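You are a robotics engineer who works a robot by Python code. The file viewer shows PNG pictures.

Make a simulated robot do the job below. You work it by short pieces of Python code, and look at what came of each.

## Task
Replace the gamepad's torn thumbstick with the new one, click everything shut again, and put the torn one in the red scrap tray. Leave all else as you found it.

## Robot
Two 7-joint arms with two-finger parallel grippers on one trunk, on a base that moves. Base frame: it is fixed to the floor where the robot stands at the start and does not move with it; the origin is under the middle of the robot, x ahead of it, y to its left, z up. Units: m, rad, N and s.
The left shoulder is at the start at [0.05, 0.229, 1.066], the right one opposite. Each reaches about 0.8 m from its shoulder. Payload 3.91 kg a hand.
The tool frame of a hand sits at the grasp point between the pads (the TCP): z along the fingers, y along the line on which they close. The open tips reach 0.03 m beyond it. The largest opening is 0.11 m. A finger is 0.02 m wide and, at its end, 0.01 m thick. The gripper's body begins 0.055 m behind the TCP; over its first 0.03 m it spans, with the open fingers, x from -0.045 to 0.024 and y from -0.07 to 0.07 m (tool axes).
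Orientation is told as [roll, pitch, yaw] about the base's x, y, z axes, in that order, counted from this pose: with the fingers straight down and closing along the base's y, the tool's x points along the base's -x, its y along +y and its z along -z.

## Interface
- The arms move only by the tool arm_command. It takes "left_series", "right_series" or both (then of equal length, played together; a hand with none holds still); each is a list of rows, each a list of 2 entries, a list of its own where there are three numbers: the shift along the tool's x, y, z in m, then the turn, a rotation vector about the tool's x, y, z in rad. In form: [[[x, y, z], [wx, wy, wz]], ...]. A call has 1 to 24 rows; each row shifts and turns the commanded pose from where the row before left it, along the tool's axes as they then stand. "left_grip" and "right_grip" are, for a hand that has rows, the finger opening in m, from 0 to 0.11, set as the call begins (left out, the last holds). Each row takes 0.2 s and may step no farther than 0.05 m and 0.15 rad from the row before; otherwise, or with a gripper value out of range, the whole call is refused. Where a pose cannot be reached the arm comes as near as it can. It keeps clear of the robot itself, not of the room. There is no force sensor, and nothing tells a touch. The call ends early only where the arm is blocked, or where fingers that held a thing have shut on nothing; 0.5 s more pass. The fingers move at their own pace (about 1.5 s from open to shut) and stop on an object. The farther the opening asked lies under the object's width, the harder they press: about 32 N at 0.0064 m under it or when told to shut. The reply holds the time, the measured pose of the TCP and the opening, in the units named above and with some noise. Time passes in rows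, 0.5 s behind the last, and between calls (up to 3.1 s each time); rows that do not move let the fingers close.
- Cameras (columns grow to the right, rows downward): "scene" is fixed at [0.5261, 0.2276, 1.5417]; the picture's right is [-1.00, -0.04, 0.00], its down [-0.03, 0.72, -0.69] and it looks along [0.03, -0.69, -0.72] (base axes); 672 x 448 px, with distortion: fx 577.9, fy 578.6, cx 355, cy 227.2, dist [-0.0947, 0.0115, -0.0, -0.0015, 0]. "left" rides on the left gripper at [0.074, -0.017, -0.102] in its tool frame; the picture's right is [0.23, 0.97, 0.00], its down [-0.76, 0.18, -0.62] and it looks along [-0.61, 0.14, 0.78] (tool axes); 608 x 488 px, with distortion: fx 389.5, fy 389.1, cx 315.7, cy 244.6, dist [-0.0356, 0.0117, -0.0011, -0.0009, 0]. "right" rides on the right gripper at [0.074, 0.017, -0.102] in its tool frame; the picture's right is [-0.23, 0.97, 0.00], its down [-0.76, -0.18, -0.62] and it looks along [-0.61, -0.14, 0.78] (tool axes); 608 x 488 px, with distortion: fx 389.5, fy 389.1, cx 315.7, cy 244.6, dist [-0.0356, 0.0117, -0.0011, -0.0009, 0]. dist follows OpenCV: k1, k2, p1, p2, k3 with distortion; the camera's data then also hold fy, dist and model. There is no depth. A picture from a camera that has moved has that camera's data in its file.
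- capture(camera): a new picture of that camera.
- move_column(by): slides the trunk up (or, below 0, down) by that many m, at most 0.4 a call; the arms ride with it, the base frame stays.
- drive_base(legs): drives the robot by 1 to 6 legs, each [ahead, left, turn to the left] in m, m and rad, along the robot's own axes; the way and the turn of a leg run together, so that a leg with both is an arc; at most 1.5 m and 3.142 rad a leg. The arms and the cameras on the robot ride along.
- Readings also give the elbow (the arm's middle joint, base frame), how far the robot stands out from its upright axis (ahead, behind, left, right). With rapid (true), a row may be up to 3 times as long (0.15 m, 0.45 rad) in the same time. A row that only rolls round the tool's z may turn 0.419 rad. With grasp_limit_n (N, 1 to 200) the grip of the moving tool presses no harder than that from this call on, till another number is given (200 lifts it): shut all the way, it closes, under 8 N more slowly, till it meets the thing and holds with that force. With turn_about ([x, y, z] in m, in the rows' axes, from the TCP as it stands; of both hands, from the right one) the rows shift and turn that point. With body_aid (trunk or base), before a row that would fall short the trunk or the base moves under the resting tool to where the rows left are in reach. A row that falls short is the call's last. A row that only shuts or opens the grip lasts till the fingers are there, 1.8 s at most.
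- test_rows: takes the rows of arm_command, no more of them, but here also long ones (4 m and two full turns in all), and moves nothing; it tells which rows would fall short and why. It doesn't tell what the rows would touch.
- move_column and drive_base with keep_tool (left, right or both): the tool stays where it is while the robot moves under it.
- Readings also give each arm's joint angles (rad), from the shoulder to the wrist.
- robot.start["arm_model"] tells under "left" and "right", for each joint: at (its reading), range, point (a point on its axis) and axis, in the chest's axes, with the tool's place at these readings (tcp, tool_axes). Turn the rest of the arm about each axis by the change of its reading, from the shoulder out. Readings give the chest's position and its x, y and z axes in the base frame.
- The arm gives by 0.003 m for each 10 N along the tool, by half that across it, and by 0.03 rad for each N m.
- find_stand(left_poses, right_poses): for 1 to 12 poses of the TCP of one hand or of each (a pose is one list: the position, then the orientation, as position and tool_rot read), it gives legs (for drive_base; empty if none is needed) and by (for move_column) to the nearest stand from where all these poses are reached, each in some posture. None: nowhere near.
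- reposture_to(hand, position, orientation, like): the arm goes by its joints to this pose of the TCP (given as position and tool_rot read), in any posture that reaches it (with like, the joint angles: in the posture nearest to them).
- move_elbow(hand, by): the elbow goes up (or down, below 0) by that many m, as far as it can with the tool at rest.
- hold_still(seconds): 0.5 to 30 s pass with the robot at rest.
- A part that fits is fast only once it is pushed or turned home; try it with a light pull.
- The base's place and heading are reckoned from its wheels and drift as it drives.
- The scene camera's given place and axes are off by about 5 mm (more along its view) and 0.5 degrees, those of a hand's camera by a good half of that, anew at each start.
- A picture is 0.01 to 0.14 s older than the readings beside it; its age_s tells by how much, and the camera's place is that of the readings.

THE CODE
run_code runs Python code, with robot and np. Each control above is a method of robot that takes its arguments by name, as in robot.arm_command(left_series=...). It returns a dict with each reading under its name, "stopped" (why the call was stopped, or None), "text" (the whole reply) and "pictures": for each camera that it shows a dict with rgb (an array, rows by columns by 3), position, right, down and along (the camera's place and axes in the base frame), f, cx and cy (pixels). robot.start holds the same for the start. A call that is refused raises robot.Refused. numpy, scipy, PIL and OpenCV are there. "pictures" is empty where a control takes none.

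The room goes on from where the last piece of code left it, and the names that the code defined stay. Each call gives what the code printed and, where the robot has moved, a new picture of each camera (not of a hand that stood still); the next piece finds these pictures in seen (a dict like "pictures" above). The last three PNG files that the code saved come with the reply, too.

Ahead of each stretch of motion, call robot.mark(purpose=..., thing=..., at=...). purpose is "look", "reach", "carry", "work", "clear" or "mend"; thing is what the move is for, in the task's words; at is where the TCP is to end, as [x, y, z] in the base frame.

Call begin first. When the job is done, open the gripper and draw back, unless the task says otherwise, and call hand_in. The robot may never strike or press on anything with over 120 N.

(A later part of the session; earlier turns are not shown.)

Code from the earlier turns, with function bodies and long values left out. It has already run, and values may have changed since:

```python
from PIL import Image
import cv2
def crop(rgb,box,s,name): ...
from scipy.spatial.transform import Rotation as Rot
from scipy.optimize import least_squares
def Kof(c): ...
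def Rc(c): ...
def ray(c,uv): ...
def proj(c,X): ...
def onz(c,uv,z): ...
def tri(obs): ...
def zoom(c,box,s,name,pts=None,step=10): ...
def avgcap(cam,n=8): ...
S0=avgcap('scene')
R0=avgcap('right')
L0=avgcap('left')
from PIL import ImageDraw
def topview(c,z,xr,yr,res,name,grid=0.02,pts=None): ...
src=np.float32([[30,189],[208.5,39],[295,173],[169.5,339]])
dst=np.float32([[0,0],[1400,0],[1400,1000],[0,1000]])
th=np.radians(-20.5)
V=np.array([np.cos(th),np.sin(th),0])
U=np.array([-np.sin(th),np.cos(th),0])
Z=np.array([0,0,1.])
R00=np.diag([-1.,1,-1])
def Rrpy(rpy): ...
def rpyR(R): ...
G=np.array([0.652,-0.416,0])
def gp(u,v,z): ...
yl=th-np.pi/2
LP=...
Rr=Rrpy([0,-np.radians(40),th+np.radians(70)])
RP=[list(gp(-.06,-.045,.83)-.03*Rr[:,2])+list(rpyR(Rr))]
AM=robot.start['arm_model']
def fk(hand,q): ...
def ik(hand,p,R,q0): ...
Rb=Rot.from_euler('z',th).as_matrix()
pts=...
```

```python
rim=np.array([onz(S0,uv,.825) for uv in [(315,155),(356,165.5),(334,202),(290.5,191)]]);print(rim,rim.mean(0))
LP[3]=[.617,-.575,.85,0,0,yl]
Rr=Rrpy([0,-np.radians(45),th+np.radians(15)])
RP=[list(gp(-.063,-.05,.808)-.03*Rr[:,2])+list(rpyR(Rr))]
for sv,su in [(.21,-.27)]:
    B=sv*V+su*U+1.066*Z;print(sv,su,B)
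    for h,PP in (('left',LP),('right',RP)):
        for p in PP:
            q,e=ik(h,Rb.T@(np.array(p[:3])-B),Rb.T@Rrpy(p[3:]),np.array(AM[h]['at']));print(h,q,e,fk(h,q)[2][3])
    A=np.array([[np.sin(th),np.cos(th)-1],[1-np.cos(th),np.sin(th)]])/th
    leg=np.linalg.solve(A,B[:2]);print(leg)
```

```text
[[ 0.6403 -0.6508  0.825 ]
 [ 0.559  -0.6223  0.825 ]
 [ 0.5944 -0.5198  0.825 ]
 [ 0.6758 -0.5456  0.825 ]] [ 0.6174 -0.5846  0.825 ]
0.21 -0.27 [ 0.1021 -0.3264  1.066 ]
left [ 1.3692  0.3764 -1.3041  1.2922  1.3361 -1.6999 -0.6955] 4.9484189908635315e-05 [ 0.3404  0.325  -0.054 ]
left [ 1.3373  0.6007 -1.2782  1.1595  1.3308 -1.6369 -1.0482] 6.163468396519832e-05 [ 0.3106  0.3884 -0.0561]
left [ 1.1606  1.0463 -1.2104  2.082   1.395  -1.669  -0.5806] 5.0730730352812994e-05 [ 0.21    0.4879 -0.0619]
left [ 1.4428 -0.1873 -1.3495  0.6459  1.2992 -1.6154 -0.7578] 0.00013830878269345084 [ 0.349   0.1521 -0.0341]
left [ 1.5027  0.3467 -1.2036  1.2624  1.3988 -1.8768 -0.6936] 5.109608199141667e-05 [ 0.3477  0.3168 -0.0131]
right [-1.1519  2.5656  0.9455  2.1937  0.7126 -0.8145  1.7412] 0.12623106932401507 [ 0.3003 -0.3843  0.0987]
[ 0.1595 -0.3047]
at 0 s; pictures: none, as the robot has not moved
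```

```python
p=RP[0];ok=False
for q0 in ([0,1.0,0,1.9,1.8,-1.2,.3],[.6,1.1,-.6,1.9,1.8,-1.2,.3],[1.1,1.1,-1.1,1.9,1.8,-1.2,.3]):
    q,e=ik('right',Rb.T@(np.array(p[:3])-B),Rb.T@Rrpy(p[3:]),np.array(q0));print(q,e,fk('right',q)[2][3]);ok|=e<1e-3
if ok:
    robot.mark(purpose='reach',thing='gamepad',at=[0.486,-0.487,0.96])
    r=robot.drive_base(legs=[[float(leg[0]),float(leg[1]),float(th)]]);print(r['text'])
```

```text
[ 0.6362  0.0883 -0.965   1.8835  0.0466 -1.5848  0.779 ] 5.2048140423180876e-05 [ 0.2435 -0.2399 -0.2428]
[ 0.8514  0.2043 -1.1818  1.8835  0.2211 -1.5514  1.0265] 4.75766368075266e-05 [ 0.2861 -0.2738 -0.1968]
[ 1.0621  0.2641 -1.3938  1.8835  0.3642 -1.4878  1.2373] 4.578917926006009e-05 [ 0.3176 -0.2909 -0.1452]
t: 3.4
left_position: [0.4828, -0.4863, 0.9594]
left_tool_rot: [0.0, 0.001, -0.37]
left_gripper_width: 0.1101
left_joint angles: [1.417, 0.133, -1.121, 1.627, 1.428, -2.004, 1.426]
left_elbow: [0.5236, -0.2172, 1.028]
right_position: [0.2718, -0.8667, 0.9771]
right_tool_rot: [0.001, -0.001, -0.368]
right_gripper_width: 0.11
right_joint angles: [0.017, 1.792, 0.148, 1.901, 1.836, -1.651, 0.354]
right_elbow: [-0.0265, -0.8427, 1.1371]
trunk travel left (down, up): [-0.286, 0.217]
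robot x, y, heading: [0.1021, -0.3225, -0.369]
stands out: [0.461, 0.295, 0.314, 0.595]
chest position: [0.0994, -0.3228, 1.0657]
chest axes: [[0.933, -0.3599, 0.0002], [0.3599, 0.933, -0.0002], [-0.0001, 0.0002, 1.0]]
at 3 s; pictures: scene, right, left
```

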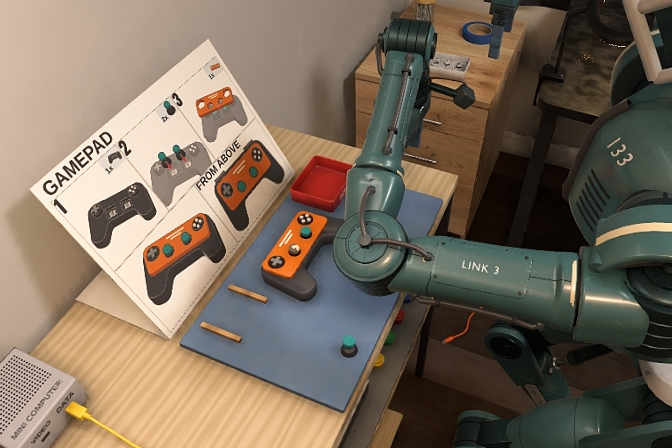

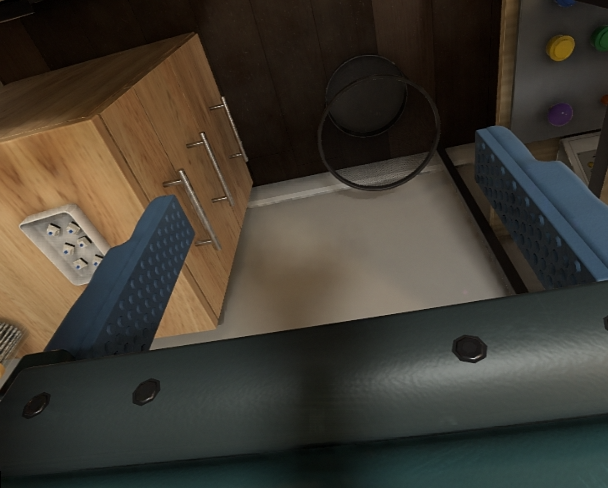

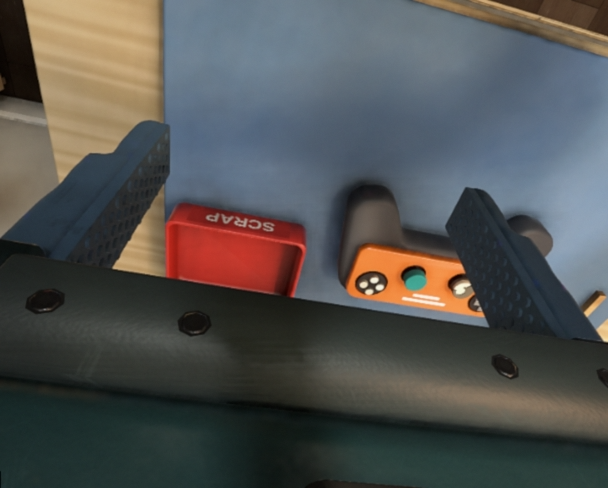

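```python
st=r
ps=[robot.capture(camera='left') for i in range(4)]
print(ps[0].keys());
for p in ps: print(p['pictures']['left']['position'],p['pictures']['left']['along'])
L1=avgcap('left',12);R1=avgcap('right',12);S1=avgcap('scene')
zoom(L1,(330,175,560,325),6,'a.png')
def toolcam(hand):
    s=1 if hand=='left' else -1
    c=dict(L0 if hand=='left' else R0)
    c['position']=np.array([.074,-.017*s,-.102]);c['right']=np.array([.2272*s,.9739,0]);c['down']=np.array([-.7612,.1775*s,-.6238]);c['along']=np.array([-.6075,.1417*s,.7815])
    return c
for h,c,nm in (('left',L1,'b.png'),('right',R1,'c.png')):
    tp=[[x,y,z] for x in(-.01,.01) for y in (-.055,.055) for z in np.arange(-.03,.0301,.005)]+[[.01,y,.03] for y in (-.065,.065)]
    zoom(c,(60,100,560,320),3,nm,pts=proj(toolcam(h),tp),step=20)
print(tri([(S0,(305,230)),(L1,(414.5,279.5))]),tri([(S0,(304.5,218)),(L1,(371,284))]))
```

```text
dict_keys(['stopped', 'text', 'taken', 'pictures'])
[ 0.4069 -0.4776  1.0619] [ 0.6184 -0.0868 -0.781 ]
[ 0.4069 -0.4776  1.0619] [ 0.6184 -0.0868 -0.781 ]
[ 0.4069 -0.4776  1.0619] [ 0.6184 -0.0868 -0.781 ]
[ 0.4069 -0.4776  1.0619] [ 0.6184 -0.0868 -0.781 ]
(array([ 0.6341, -0.4313,  0.8392]), [0.004, 0.004]) (array([ 0.6393, -0.4655,  0.8334]), [0.0034, 0.0034])
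at 3 s; pictures: a.png, b.png, c.png
```

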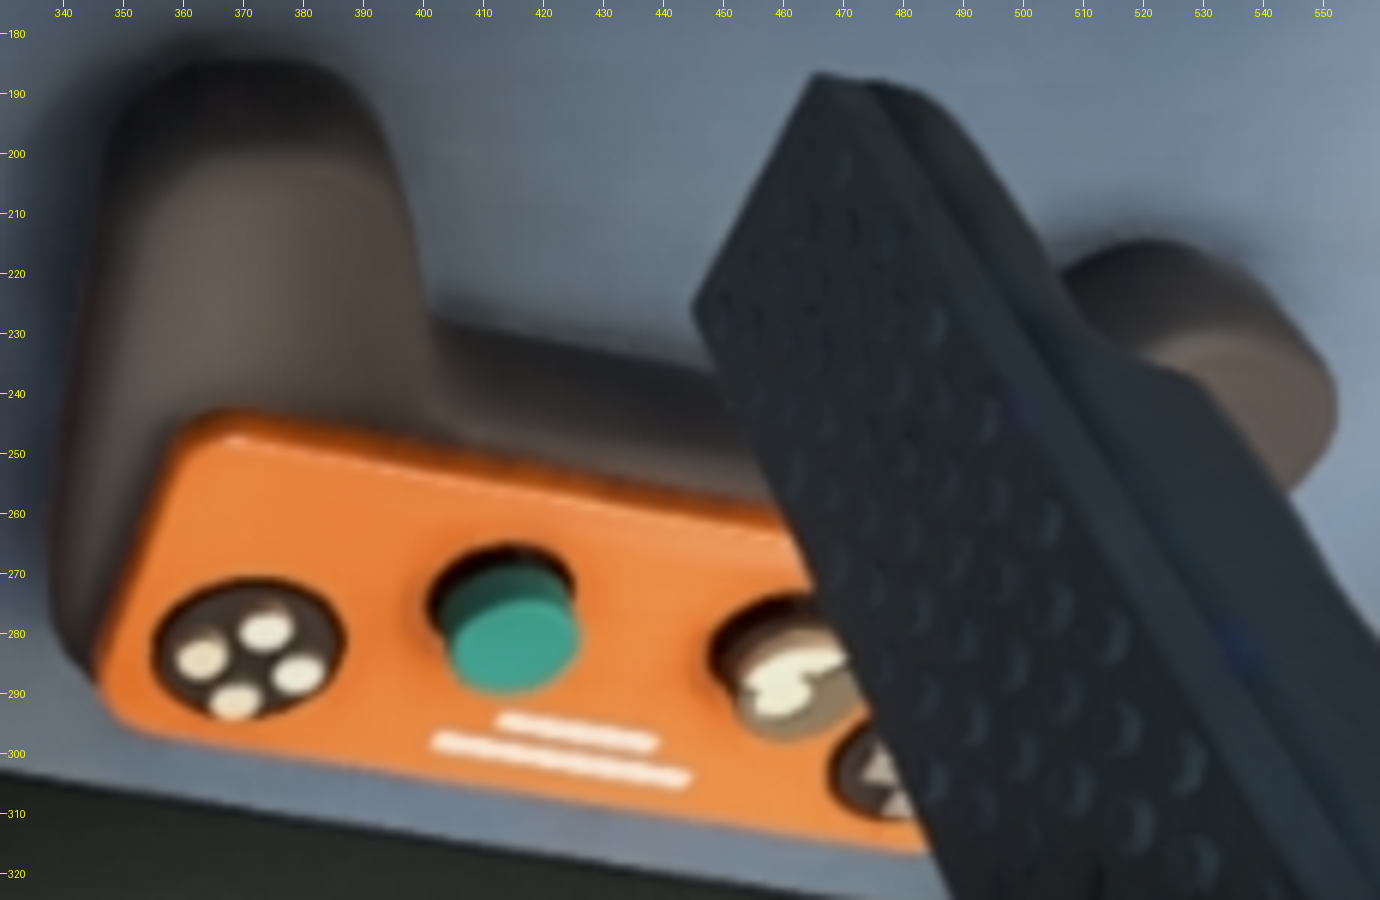

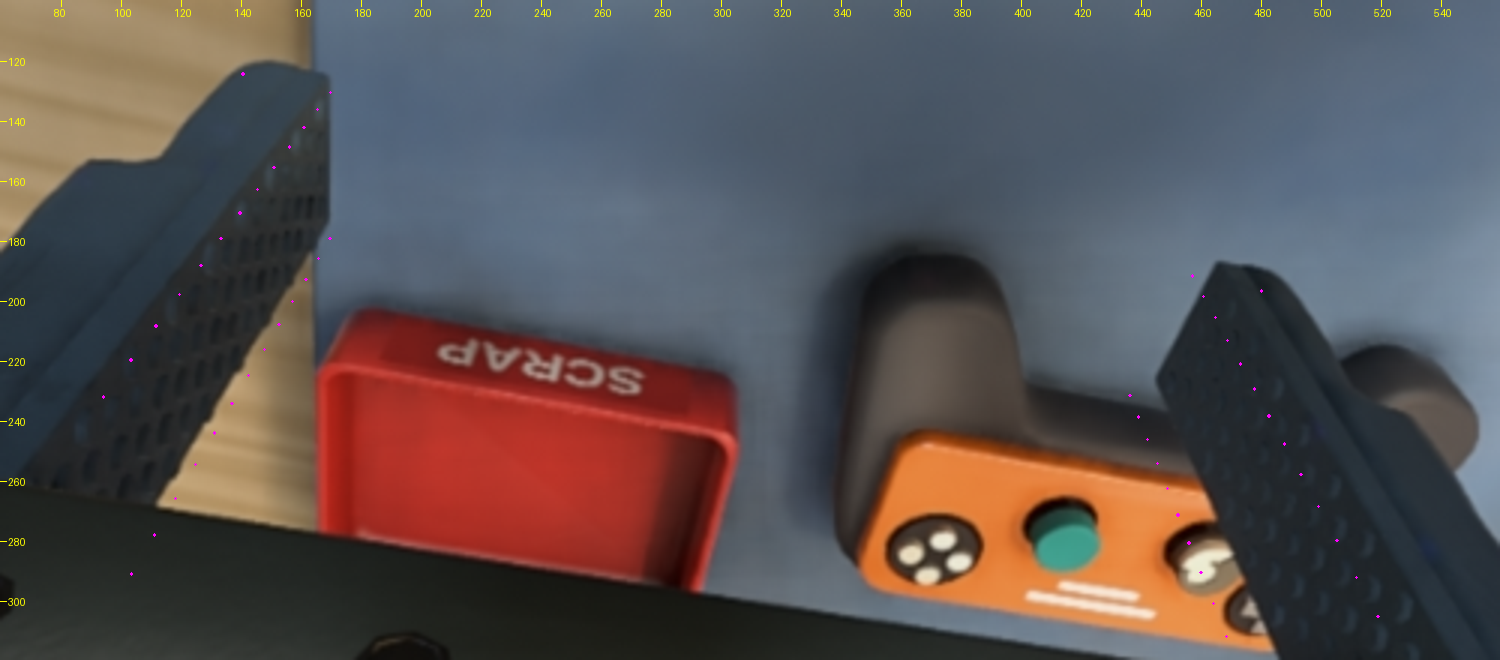

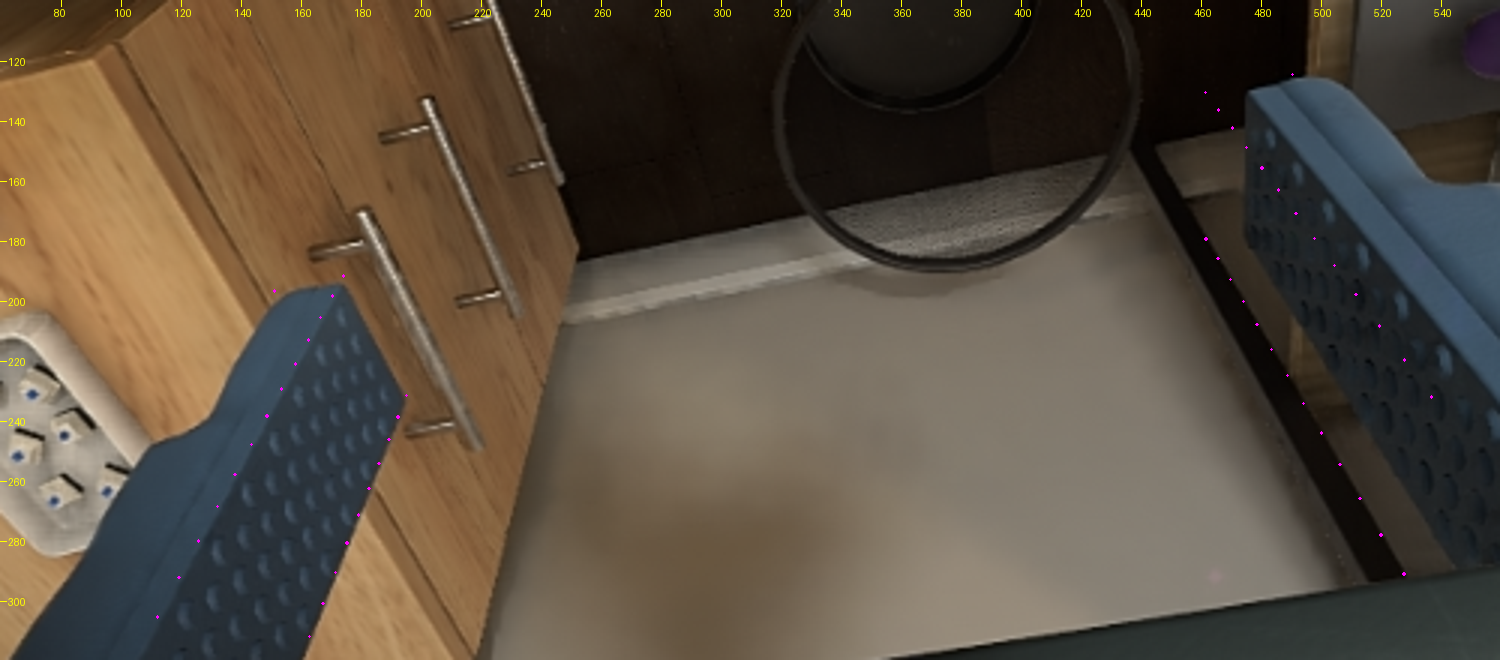

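```python
def corr(c,hand,x):
    # x: camera shift in tool axes (3), turn about camera axes (3)
    t=toolcam(hand);Rt=Rc(c)@Rc(t).T;c2=dict(c)
    c2['position']=np.array(c['position'])+Rt@x[:3]
    M=Rc(c)@Rot.from_rotvec(x[3:6]).as_matrix();c2['right'],c2['down'],c2['along']=M.T
    return c2
FO={'left':[([.01,-.055,.03],(169,124.7)),([-.01,-.055,.03],(169.3,172.3)),([.01,.055,.03],(465.3,186.3)),([-.01,.055,.03],(444.6,226))],
    'right':[([.01,-.055,.03],(174,194)),([-.01,-.055,.03],(194.9,233)),([.01,.055,.03],(474.7,130)),([-.01,.055,.03],(474.3,181))]}
CX={}
for h in FO:
    def f(x):
        c=corr(toolcam(h),h,x)
        return np.r_[((proj(c,[a for a,b in FO[h]])-np.array([b for a,b in FO[h]]))/.6).ravel(),x[:3]/.003,x[3:]/.005]
    s=least_squares(f,np.zeros(6));CX[h]=s.x;print(h,s.x,s.fun[:8]*.6)
topview(corr(L1,'left',CX['left']),.828,(0.53,0.72),(-0.54,-0.28),0.00025,'a.png',0.02)
from scipy.spatial.transform import Slerp
from scipy.interpolate import PchipInterpolator
CMD={h:(np.array(st[h+'_position']),Rrpy([0,0,-.369])) for h in('left','right')}
def rows_from(p0,R0_,poses):
    out=[];p,R=p0,R0_
    for q,S in poses:
        out.append([(R.T@(q-p)).tolist(),Rot.from_matrix(R.T@S).as_rotvec().tolist()]);p,R=q,S
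    return out
def ease(s): return 0.5*s+0.5*(3*s*s-2*s**3)
def bez(ctrl,R0_,R1_,n,rs=(0,1)):
    ctrl=[np.array(c,float) for c in ctrl];out=[];rv=Rot.from_matrix(R0_.T@R1_).as_rotvec()
    for i in range(1,n+1):
        s=ease(i/n);c=ctrl
        while len(c)>1: c=[a*(1-s)+b*s for a,b in zip(c[:-1],c[1:])]
        k=np.clip((s-rs[0])/(rs[1]-rs[0]),0,1)
        out.append((c[0],R0_@Rot.from_rotvec(rv*k).as_matrix()))
    return out
def mk(left=None,right=None):
    kw={};n=max(len(x) for x in(left,right) if x)
    for h,ps in(('left',left),('right',right)):
        if ps: kw[h+'_series']=rows_from(*CMD[h],list(ps)+[ps[-1]]*(n-len(ps)))
    return kw
def mx(kw): return {k:np.linalg.norm(np.array(v),axis=2).max(0) for k,v in kw.items()}
def go(left=None,right=None,**k):
    global st
    kw=mk(left,right);st=robot.arm_command(**kw,**k)
    for h,ps in(('left',left),('right',right)):
        if ps: CMD[h]=ps[-1]
    print('stopped',st['stopped'],'t',st['t'],'chest',st['chest position'])
    if st['stopped']: print(st['text'])
    for h in('left','right'):
        print(h,st[h+'_position'],st[h+'_tool_rot'],'w',st[h+'_gripper_width'],'err mm',np.round((np.array(st[h+'_position'])-CMD[h][0])*1e3,1),'rot',np.round(Rot.from_matrix(Rrpy(st[h+'_tool_rot'])@CMD[h][1].T).as_rotvec(),3),st[h+'_joint angles'])
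    return st
RL=Rrpy([0,0,yl])
lp=bez([CMD['left'][0],gp(0.005,0,.935)],CMD['left'][1],RL,14)
pre=gp(-.063,-.05,.808)-.095*Rr[:,2];print(pre)
rp=bez([CMD['right'][0],pre-.1*Rr[:,2]-.05*U,pre],CMD['right'][1],Rr,18)
kw=mk(lp,rp);print(mx(kw));print(robot.test_rows(**kw)['text'])
```

```text
left [-0.0035 -0.0003  0.0029 -0.0042 -0.0042  0.0036] [ 0.271  -1.56    0.2447  1.6044  0.3079 -0.6871 -0.95    0.858 ]
right [-0.002  -0.0024  0.006  -0.0015 -0.0014 -0.0026] [-0.2884 -1.0363  0.6521  1.208   0.1538 -0.0108 -0.5079 -0.094 ]
[ 0.5162 -0.4511  0.8752]
{'left_series': array([0.0167, 0.1387]), 'right_series': array([0.0405, 0.0574])}
right hand would fall short: row 11, 12, 13, 14, 15, 16, 17, 18 (row 11: joint 1, 2 at its end (1 is at the shoulder); short by 0.011 m and 0.017 rad; another posture of the arm reaches the last pose; with body_aid the robot looks for a place from which the rows are in reach)
at 3 s; pictures: scene, a.png
```

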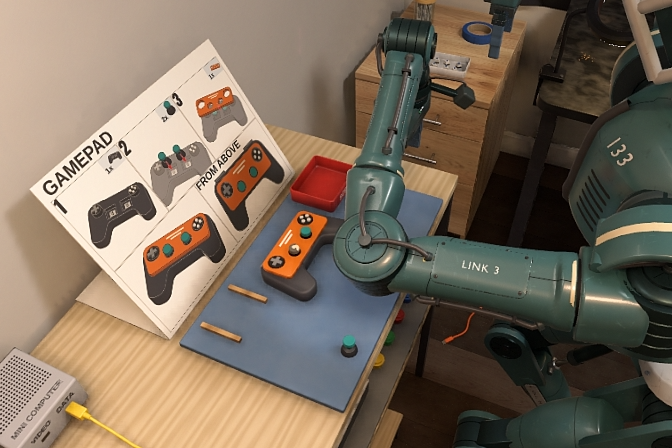

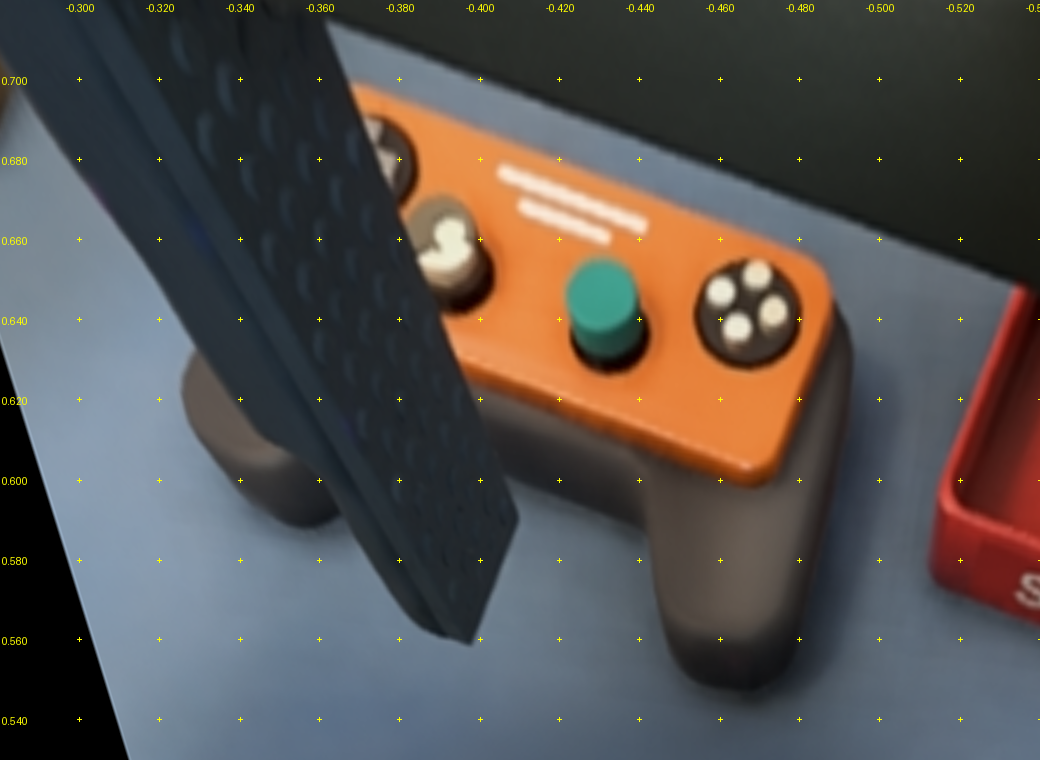

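```python
Rr=Rrpy([0,-np.radians(45),np.radians(-2)])
tipR=np.array([.588,-.461,.809]);pre=tipR-.10*Rr[:,2];print(pre)
p0=CMD['right'][0]
for nm,ctrl,rs in [('tilt first',[p0,pre],(0,.4)),('low',[p0,p0-.12*Z,pre-.1*U,pre],(0,.4)),('fwd',[p0,p0+.15*V-.08*Z,pre-.15*U+.05*V,pre],(0,.5)),('late',[p0,p0+.1*V+.1*U-.07*Z,pre],(.4,1))]:
    rp=bez(ctrl,CMD['right'][1],Rr,20,rs);kw=mk(lp,rp);print(nm,mx(kw),robot.test_rows(**kw)['text'])
def chest(): return np.array(st['chest position']),np.array(st['chest axes']).T
cp,cR=chest();qs=np.array(st['right_joint angles'])
q,e=ik('right',cR.T@(pre-cp),cR.T@Rr,np.array([.8,.3,-1.3,2,.2,-1.6,1.1]));print(q,e)
for s in np.linspace(0,1,11):
    a,b,pts=fk('right',qs*(1-s)+q*s);w=cp+cR@a;el=cp+cR@pts[3];print(round(s,1),w,round(w@V,3),round(w@U,3),(cR@b)[:,2],el)
```

```text
[ 0.5173 -0.4585  0.8797]
tilt first {'left_series': array([0.0167, 0.1387]), 'right_series': array([0.0303, 0.1278])} right hand would fall short: row 9 (row 9: joint 4 at its end (1 is at the shoulder); short by 0.02 m and 0.035 rad; another posture of the arm reaches the last pose; with body_aid the robot looks for a place from which the rows are in reach)
low {'left_series': array([0.0167, 0.1387]), 'right_series': array([0.0405, 0.1278])} every row is in reach
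fwd {'left_series': array([0.0167, 0.1387]), 'right_series': array([0.0383, 0.106 ])} right hand would fall short: row 16, 17, 18, 19, 20 (row 16: joint 1, 2 at its end (1 is at the shoulder); short by 0.025 m and 0.0 rad; another posture of the arm reaches the last pose; with body_aid the robot looks for a place from which the rows are in reach)
late {'left_series': array([0.0167, 0.1387]), 'right_series': array([0.0341, 0.0884])} right hand would fall short: row 17, 18, 19, 20 (row 17: joint 1, 2 at its end (1 is at the shoulder); short by 0.028 m and 0.052 rad; another posture of the arm reaches the last pose; with body_aid the robot looks for a place from which the rows are in reach)
[ 0.93    0.2701 -1.1615  2.0979  0.3537 -1.6827  1.0329] 6.050720674624429e-06
0.0 [ 0.2708 -0.8655  0.9765] 0.557 -0.716 [ 0.0009  0.0015 -1.    ] [-0.0277 -0.8427  1.137 ]
0.1 [ 0.2689 -0.8724  0.9299] 0.557 -0.723 [ 0.011   0.0087 -0.9999] [-0.0313 -0.8493  1.0896]
0.2 [ 0.2788 -0.8653  0.8844] 0.564 -0.713 [ 0.0232  0.014  -0.9996] [-0.0242 -0.8515  1.0423]
0.3 [ 0.3002 -0.8453  0.8441] 0.577 -0.687 [ 0.0433  0.013  -0.999 ] [-0.0065 -0.8493  0.9976]
0.4 [ 0.3313 -0.8137  0.8127] 0.595 -0.646 [ 0.0769  0.0033 -0.997 ] [ 0.0206 -0.8425  0.9577]
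0.5 [ 0.369  -0.7721  0.7928] 0.616 -0.594 [ 0.1297 -0.0147 -0.9914] [ 0.0556 -0.831   0.9246]
0.6 [ 0.4097 -0.7216  0.7861] 0.636 -0.532 [ 0.2059 -0.0376 -0.9778] [ 0.0965 -0.8148  0.8996]
0.7 [ 0.4491 -0.6635  0.7929] 0.653 -0.464 [ 0.3073 -0.0587 -0.9498] [ 0.141  -0.7939  0.8837]
0.8 [ 0.4829 -0.5993  0.8122] 0.662 -0.392 [ 0.4309 -0.0697 -0.8997] [ 0.1867 -0.7684  0.8772]
0.9 [ 0.5069 -0.5303  0.8422] 0.661 -0.319 [ 0.5686 -0.0611 -0.8204] [ 0.2311 -0.7385  0.8798]
1.0 [ 0.5173 -0.4585  0.8797] 0.645 -0.248 [ 0.7067 -0.0247 -0.7071] [ 0.2718 -0.7045  0.8907]
at 3 s; pictures: scene
```

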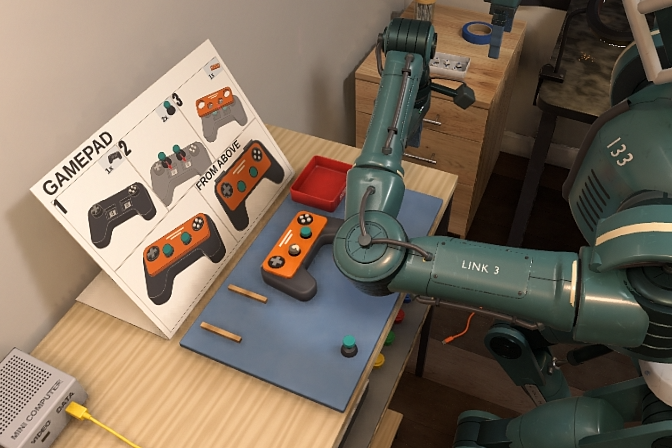

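```python
rp=bez([p0,p0-.12*Z,pre-.1*U,pre],CMD['right'][1],Rr,20,(0,.4))
lp=bez([CMD['left'][0],gp(0.008,0,.94)],CMD['left'][1],RL,15)
print(min(p[2] for p,_ in rp))
t=robot.test_rows(**mk(lp,rp+[(tipR-.06*Rr[:,2],Rr),(tipR-.03*Rr[:,2],Rr)]))['text'];print(t)
if 'every row' in t:
    robot.mark(purpose='reach',thing='gamepad faceplate (left hand) and gamepad handle (right hand)',at=gp(0,0,.857).tolist())
    go(lp,rp,left_grip=.08,right_grip=.07)
    L2=avgcap('left',12);R2=avgcap('right',12);S2=avgcap('scene');st2=st
    print(st['text'])
```

```text
0.8780329375277821
every row is in reach
stopped None t 7.8 chest [0.0995, -0.3233, 1.0659]
left [0.655, -0.4111, 0.9416] [0.002, 0.001, -1.926] w 0.0801 err mm [ 0.2 -2.6  1.6] rot [ 0.    -0.002  0.003] [1.604, 0.4, -1.41, 1.269, 1.546, -1.745, -0.689]
right [0.5185, -0.4583, 0.8791] [0.002, -0.786, -0.035] w 0.0701 err mm [ 1.2  0.2 -0.6] rot [ 0.001 -0.001  0.001] [0.918, 0.267, -1.155, 2.101, 0.344, -1.684, 1.025]
t: 7.8
left_position: [0.655, -0.4111, 0.9416]
left_tool_rot: [0.002, 0.001, -1.926]
left_gripper_width: 0.0801
left_joint angles: [1.604, 0.4, -1.41, 1.269, 1.546, -1.745, -0.689]
left_elbow: [0.5377, -0.1376, 1.0798]
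right_position: [0.5185, -0.4583, 0.8791]
right_tool_rot: [0.002, -0.786, -0.035]
right_gripper_width: 0.0701
right_joint angles: [0.918, 0.267, -1.155, 2.101, 0.344, -1.684, 1.025]
right_elbow: [0.2686, -0.7072, 0.8864]
left joints allow a turn about the tool's z of: [2.269, -3.665]
right joints allow a turn about the tool's z of: [1.92, -5.76]
trunk travel left (down, up): [-0.286, 0.217]
robot x, y, heading: [0.1021, -0.3228, -0.369]
stands out: [0.605, 0.295, 0.399, 0.358]
chest position: [0.0995, -0.3233, 1.0659]
chest axes: [[0.933, -0.36, 0.0], [0.36, 0.933, 0.0], [0.0, 0.0, 1.0]]
at 8 s; pictures: scene, right, left
```

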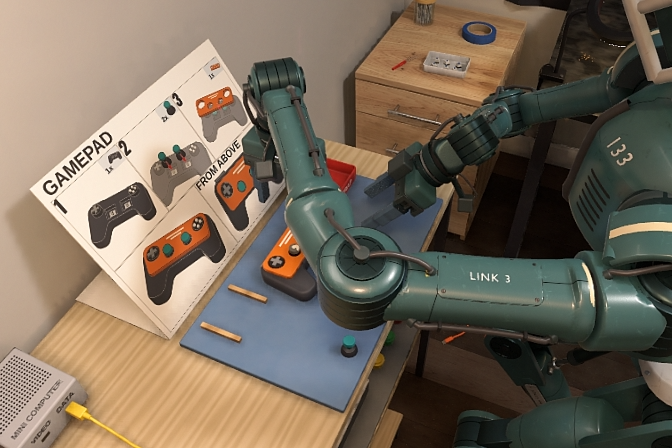

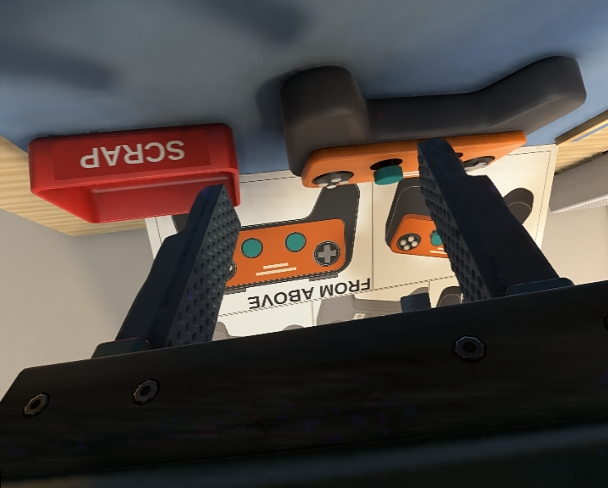

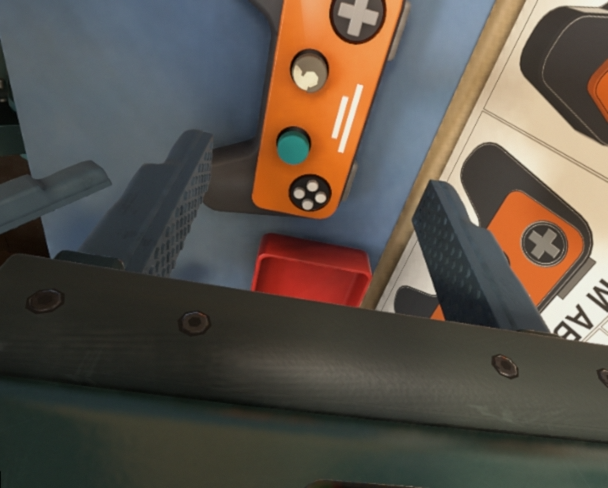

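```python
def bright(c,g=.6):
    d=dict(c);d['rgb']=(255*(c['rgb']/255.)**g).astype(np.uint8);return d
zoom(L2,(170,0,460,240),5,'a.png')
zoom(bright(R2),(200,50,470,220),5.5,'b.png')
zoom(bright(R2),(400,40,608,200),6,'c.png')
def blobs(c,box,fn,minA=8):
    a=c['rgb'][box[1]:box[3],box[0]:box[2]].astype(np.float32);s=6
    a=cv2.resize(a,None,fx=s,fy=s,interpolation=cv2.INTER_CUBIC)
    m=fn(a[...,0],a[...,1],a[...,2]).astype(np.uint8)
    n,l,stt,ce=cv2.connectedComponentsWithStats(m)
    return [(round((ce[i][0]+.5)/s-.5+box[0],2),round((ce[i][1]+.5)/s-.5+box[1],2),round(stt[i][4]/s/s)) for i in range(1,n) if stt[i][4]/s/s>minA]
print([tuple(map(float,b)) for b in blobs(L1,(355,270,450,307),lambda r,g,b:(b>135)&(r>150))])
print([tuple(map(float,b)) for b in blobs(L2,(285,80,370,215),lambda r,g,b:(b>115)&(r>140))])
```

```text
[(373.93, 279.79, 38.0), (363.28, 284.38, 35.0), (379.24, 286.96, 36.0), (368.78, 291.48, 31.0), (426.02, 296.68, 96.0), (423.3, 301.22, 153.0)]
[(306.0, 83.37, 164.0), (350.24, 117.12, 476.0), (339.56, 116.37, 291.0), (312.02, 186.15, 75.0), (298.69, 193.43, 71.0), (320.07, 197.72, 74.0), (307.04, 204.66, 68.0)]
at 8 s; pictures: a.png, b.png, c.png
```

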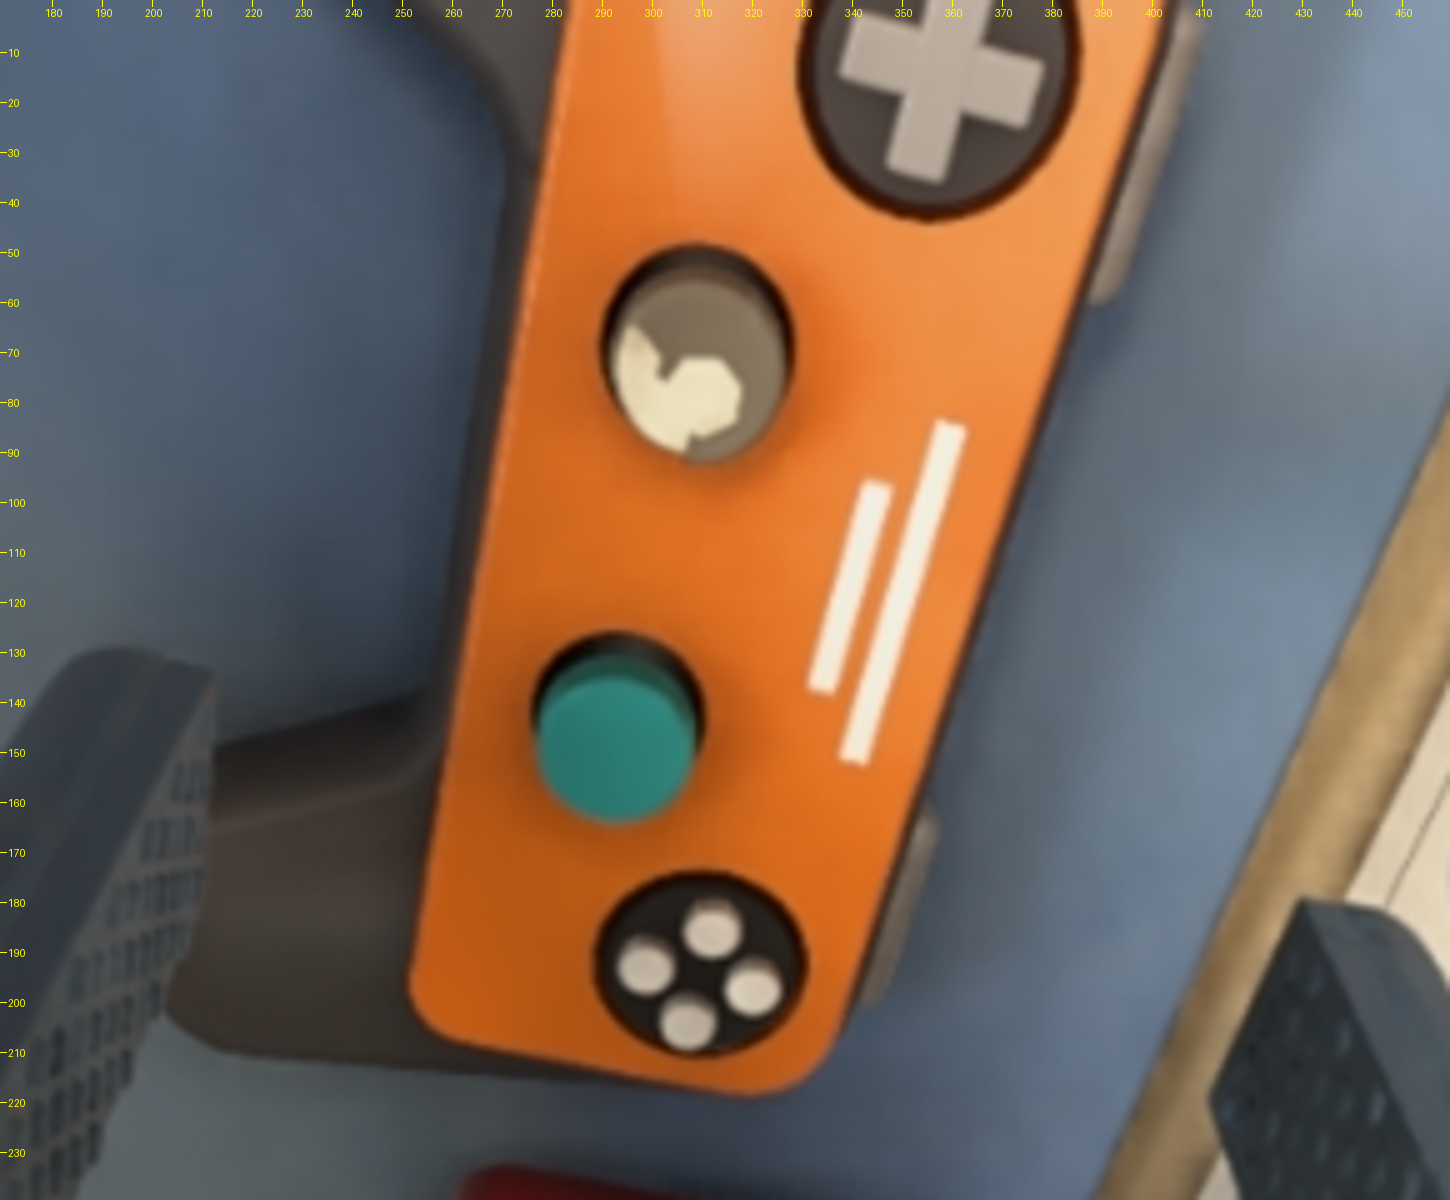

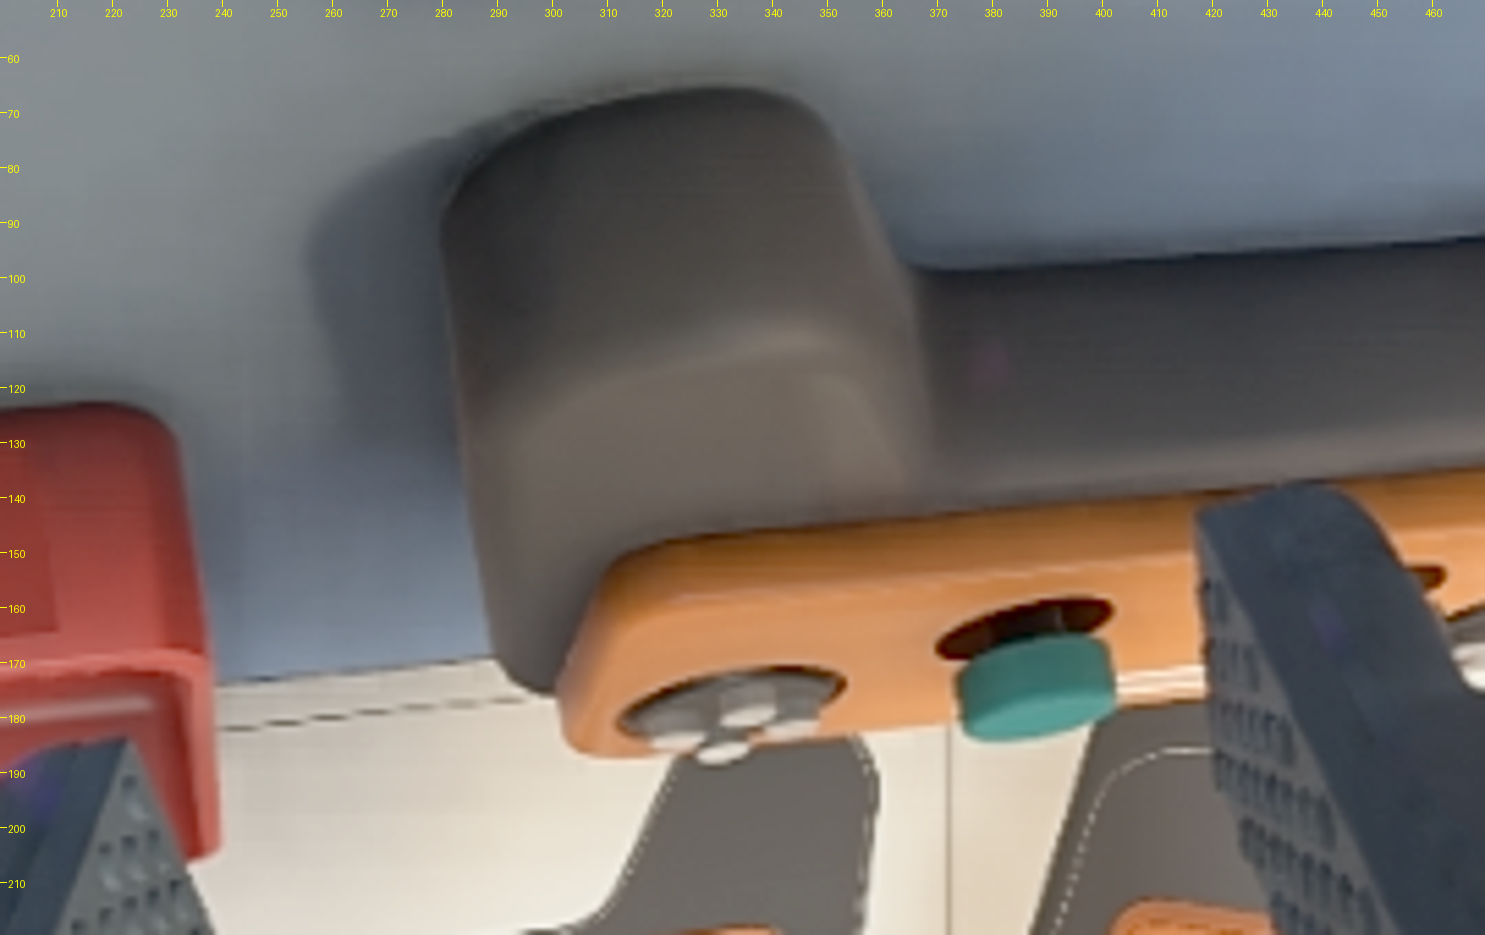

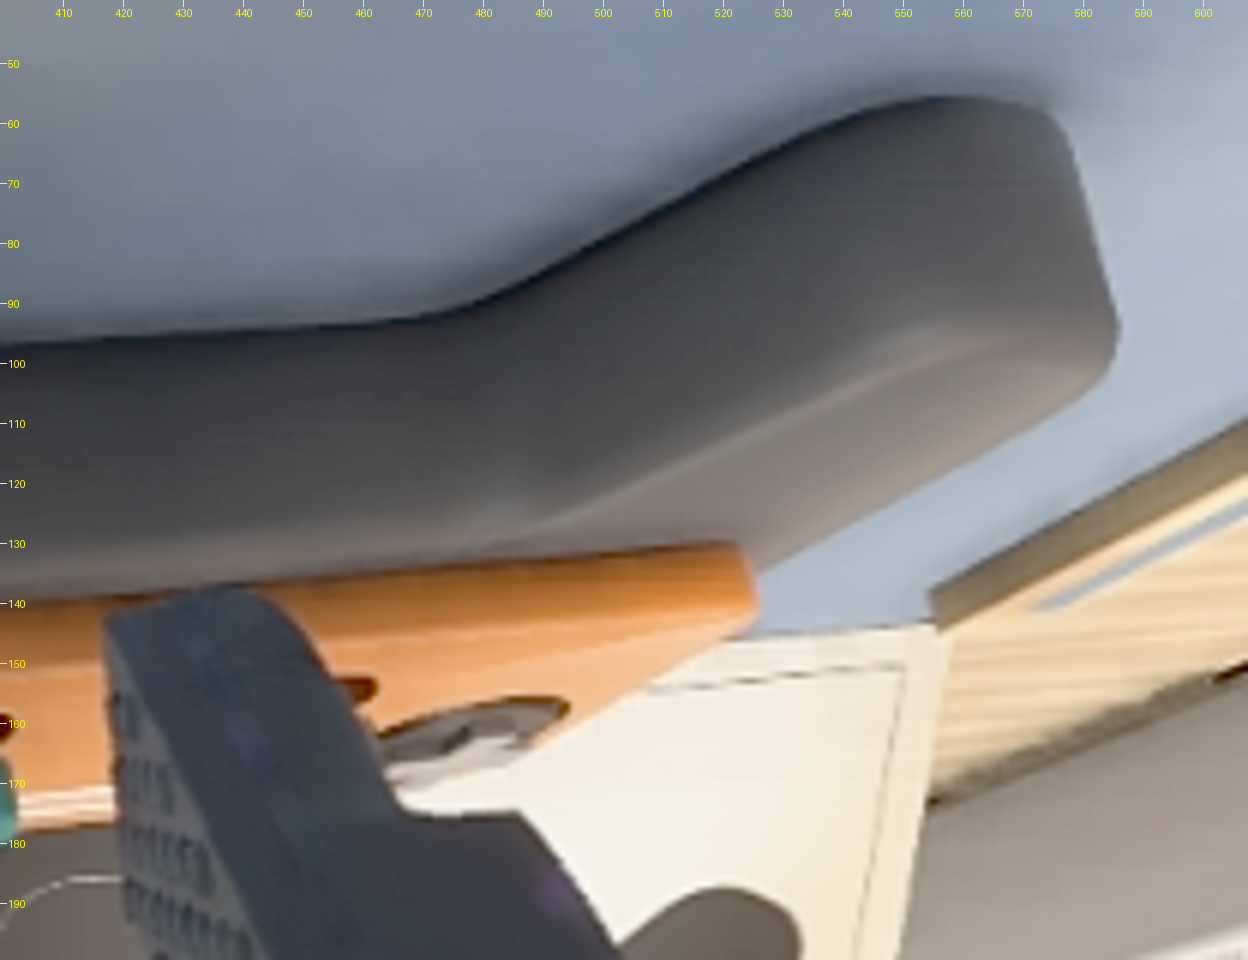

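```python
VIEWS={'L1':('left',L1,.0012),'L2':('left',L2,.0006),'R2':('right',R2,.0006)}
OBS={'bn':{'L1':(373.93,279.79),'L2':(298.69,193.43),'R2':(335.5,179.5)},
'br':{'L1':(363.28,284.38),'L2':(307.04,204.66),'R2':(323,184.5)},
'bl':{'L1':(379.24,286.96),'L2':(312.02,186.15),'R2':(343.5,182)},
'bf':{'L1':(368.78,291.48),'L2':(320.07,197.72),'R2':(331,186.5)},
'good':{'L1':(415.5,282.2),'L2':(292.8,149.5),'R2':(388.3,179.5)},
'Lr':{'L1':(401.5,297.9),'L2':(340,151.7)},'Ll':{'L1':(444.5,304.4),'L2':(359.8,84.3)},
'Sr':{'L1':(412.3,294.6),'L2':(333.5,137.8)},'Sl':{'L1':(439.3,298.7),'L2':(345.1,96.2)}}
FO['left']=FO['left'][:4]+[([.01,-.04,.03],(212.2,133.8)),([.01,.04,.03],(429.8,179)),([-.01,.04,.03],(411.2,219.7))]
FO['right']=FO['right'][:4]+[([.01,-.035,.03],(222.7,183.3)),([.01,.035,.03],(416.6,142.2))]
def bundle(verbose=True):
    vn=list(VIEWS);pn=list(OBS)
    X0=np.array([tri([(VIEWS[v][1],uv) for v,uv in OBS[p].items()])[0] for p in pn])
    def unpack(x):
        cx={'left':x[:6],'right':x[6:12]};g=x[12:15];dv=x[15:15+6*len(vn)].reshape(-1,6);X=x[15+6*len(vn):].reshape(-1,3)
        return cx,g,dv,X
    def cams(cx,dv): return {v:corr(VIEWS[v][1],VIEWS[v][0],cx[VIEWS[v][0]]+dv[i]) for i,v in enumerate(vn)}
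    def f(x,show=False):
        cx,g,dv,X=unpack(x);r=[g/np.array([.0005,.001,.0005])];cs=cams(cx,dv)
        for h in cx:
            Pp=np.array([a for a,b in FO[h]]);Pp=Pp+np.sign(Pp)*g
            e=proj(corr(toolcam(h),h,cx[h]),Pp)-np.array([b for a,b in FO[h]])
            if show: print(h,e.ravel().round(1))
            r+=[e.ravel()/.5,cx[h][:3]/.003,cx[h][3:]/.005]
        for i,v in enumerate(vn):
            r+=[dv[i,:3]/VIEWS[v][2],dv[i,3:]/.0015]
            ids=[j for j,p in enumerate(pn) if v in OBS[p]]
            e=proj(cs[v],X[ids])-np.array([OBS[pn[j]][v] for j in ids])
            if show: print(v,e.ravel().round(1),dv[i])
            r.append(e.ravel()/.35)
        return np.concatenate(r)
    s=least_squares(f,np.r_[np.zeros(15+6*len(vn)),X0.ravel()],x_scale=.001)
    cx,g,dv,X=unpack(s.x);sd=np.sqrt(np.diag(np.linalg.inv(s.jac.T@s.jac)))
    if verbose:
        f(s.x,True);print(cx,g);print('sd',sd[:15],sd[-3:])
        for p,x in zip(pn,X): print(p,x,'u %.4f v %.4f'%((x-G)@U,(x-G)@V))
    return cx,g,cams(cx,dv),dict(zip(pn,X))
CX,FG,CAM,PT=bundle()
zt=np.mean([PT[k][2] for k in('Lr','Ll','Sr','Sl')]);print(zt)
topview(CAM['L2'],zt,(0.54,0.72),(-0.52,-0.32),0.00018,'a.png',0.01)
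```

```text
left [ 0.1 -0.3  0.   0.9  0.1  0.2 -0.2  0.1  0.1 -0.6  0.  -0.1 -0.2 -0.1]
right [-0.  -0.3 -0.   0.3  0.2  0.7 -0.3 -1.3 -0.1  0.   0.2  0.5]
L1 [-0.1 -0.1 -0.   0.1 -0.   0.  -0.1 -0.  -0.1  0.3  0.2 -0.2  0.  -0.   0.2 -0.2 -0.1  0.1] [-0.      0.0001 -0.0002  0.0001  0.0002  0.    ]
L2 [ 0.  -0.2 -0.  -0.  -0.  -0.1  0.   0.  -0.1  0.   0.1  0.1  0.   0.   0.1  0.1 -0.  -0. ] [-0.0002  0.0001 -0.0001 -0.0002  0.      0.0002]
R2 [-0.   0.2 -0.  -0.  -0.   0.   0.1 -0.   0.  -0.2] [ 0.0001  0.0002  0.0001  0.0002  0.0003 -0.0002]
{'left': array([-0.0024, -0.0011, -0.0001, -0.002 , -0.0017,  0.0051]), 'right': array([-0.0012, -0.002 ,  0.0028,  0.0028, -0.0028, -0.0032])} [-0.0002  0.0013 -0.0001]
sd [0.0006 0.0006 0.0009 0.0038 0.0037 0.0016 0.0007 0.0006 0.0009 0.0044 0.0039 0.0017 0.0001 0.0003 0.0005] [0.0007 0.0006 0.0011]
bn [ 0.6368 -0.4636  0.8303] u -0.0499 v 0.0024
br [ 0.6408 -0.4726  0.8305] u -0.0570 v 0.0093
bl [ 0.6459 -0.4595  0.8304] u -0.0429 v 0.0095
bf [ 0.6498 -0.4686  0.8305] u -0.0500 v 0.0164
good [ 0.6387 -0.4308  0.8367] u -0.0185 v -0.0073
Lr [ 0.6655 -0.4404  0.8271] u -0.0181 v 0.0212
Ll [ 0.6797 -0.4025  0.8273] u 0.0223 v 0.0212
Sr [ 0.6625 -0.431   0.8272] u -0.0104 v 0.0151
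Sl [ 0.6713 -0.4077  0.8276] u 0.0145 v 0.0151
0.827291059982464
at 8 s; pictures: a.png
```

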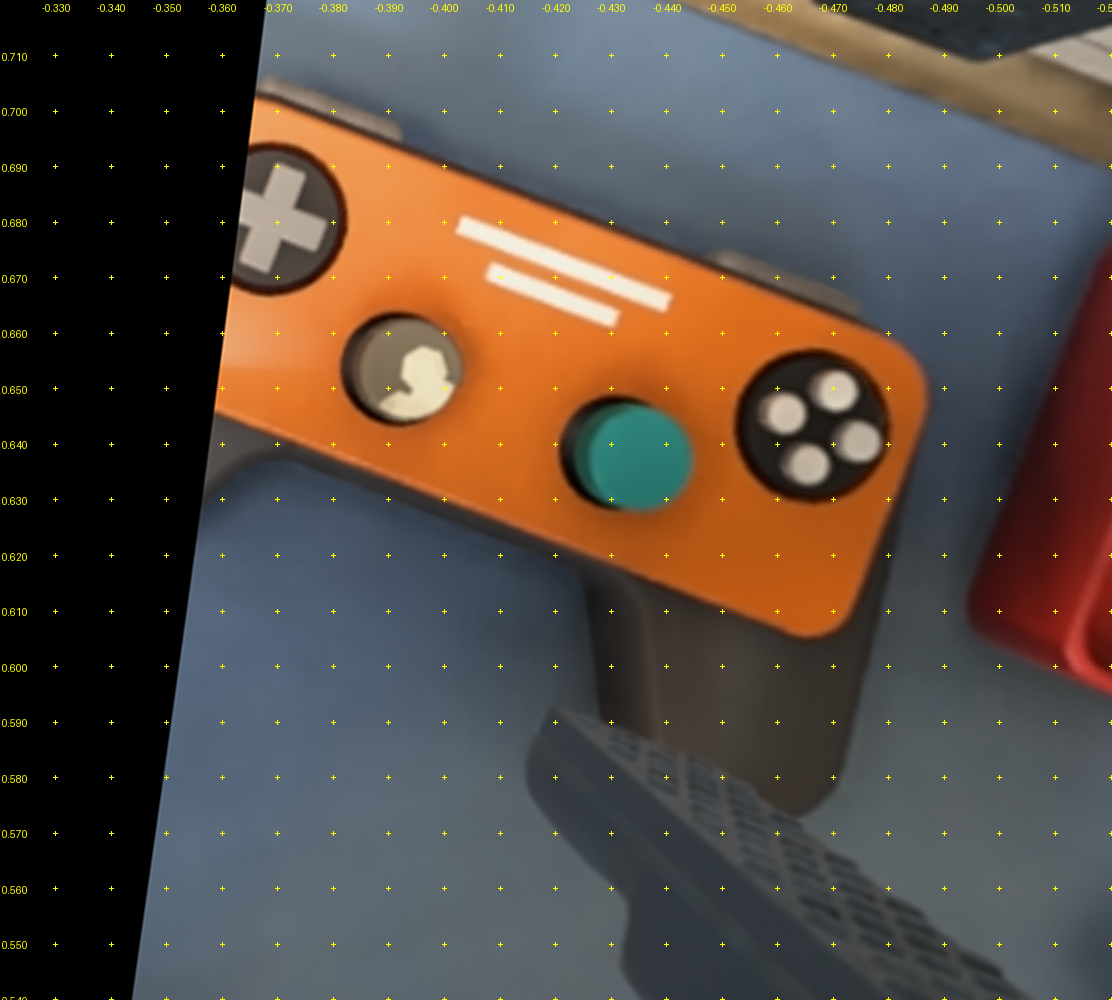

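```python
def uvz(X): return np.array([(X-G)@U,(X-G)@V,X[2]])
def onv(c,uv,v):
    o,d=ray(c,uv);return o+d*(v-(o-G)@V)/(d@V)
for uv in [(282,2),(268,100),(254.5,180),(402,2),(370,110),(346,182),(290,213.7),(309,68.5),(293.2,143)]:
    print(uv,uvz(onz(CAM['L2'],uv,.827)))
for nm,uv,v in [('plate bottom',(400,140.3),-.0265),('plate top',(400,152),-.0255),('plate bottom',(500,131),-.0265),('plate top',(500,141.3),-.0255),('body bottom',(420,96),-.027)]:
    print(nm,uvz(onv(CAM['R2'],uv,v)))
for uv in [(280,90),(300,71.5),(330,65),(348,70),(362,97)]: print(onz(CAM['R2'],uv,.798))
topview(CAM['L1'],.82,(0.53,0.66),(-0.52,-0.40),0.00018,'a.png',0.01)
print(onz(CAM['L1'],(166,225),.82),onz(CAM['L1'],(305,248),.82),onz(CAM['L2'],(260,255),.82),onz(CAM['L2'],(371,274),.82))
```

```text
(282, 2) [ 0.0507 -0.0262  0.827 ]
(268, 100) [ 0.0028 -0.0256  0.827 ]
(254.5, 180) [-0.0486 -0.0263  0.827 ]
(402, 2) [0.0638 0.0299 0.827 ]
(370, 110) [0.0101 0.0309 0.827 ]
(346, 182) [-0.0372  0.0302  0.827 ]
(290, 213.7) [-0.0688  0.0002  0.827 ]
(309, 68.5) [ 0.0239 -0.0071  0.827 ]
(293.2, 143) [-0.0189 -0.0073  0.827 ]
plate bottom [-0.0146 -0.0265  0.8193]
plate top [-0.0156 -0.0255  0.8261]
plate bottom [ 0.0528 -0.0265  0.8191]
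plate top [ 0.0519 -0.0255  0.8255]
body bottom [ 0.0038 -0.027   0.7925]
[ 0.5719 -0.4767  0.798 ]
[ 0.5607 -0.4636  0.798 ]
[ 0.5619 -0.4495  0.798 ]
[ 0.5699 -0.442   0.798 ]
[ 0.6002 -0.4376  0.798 ]
[ 0.5655 -0.6179  0.82  ] [ 0.6035 -0.5159  0.82  ] [ 0.5982 -0.5189  0.82  ] [ 0.6801 -0.5498  0.82  ]
at 8 s; pictures: a.png
```

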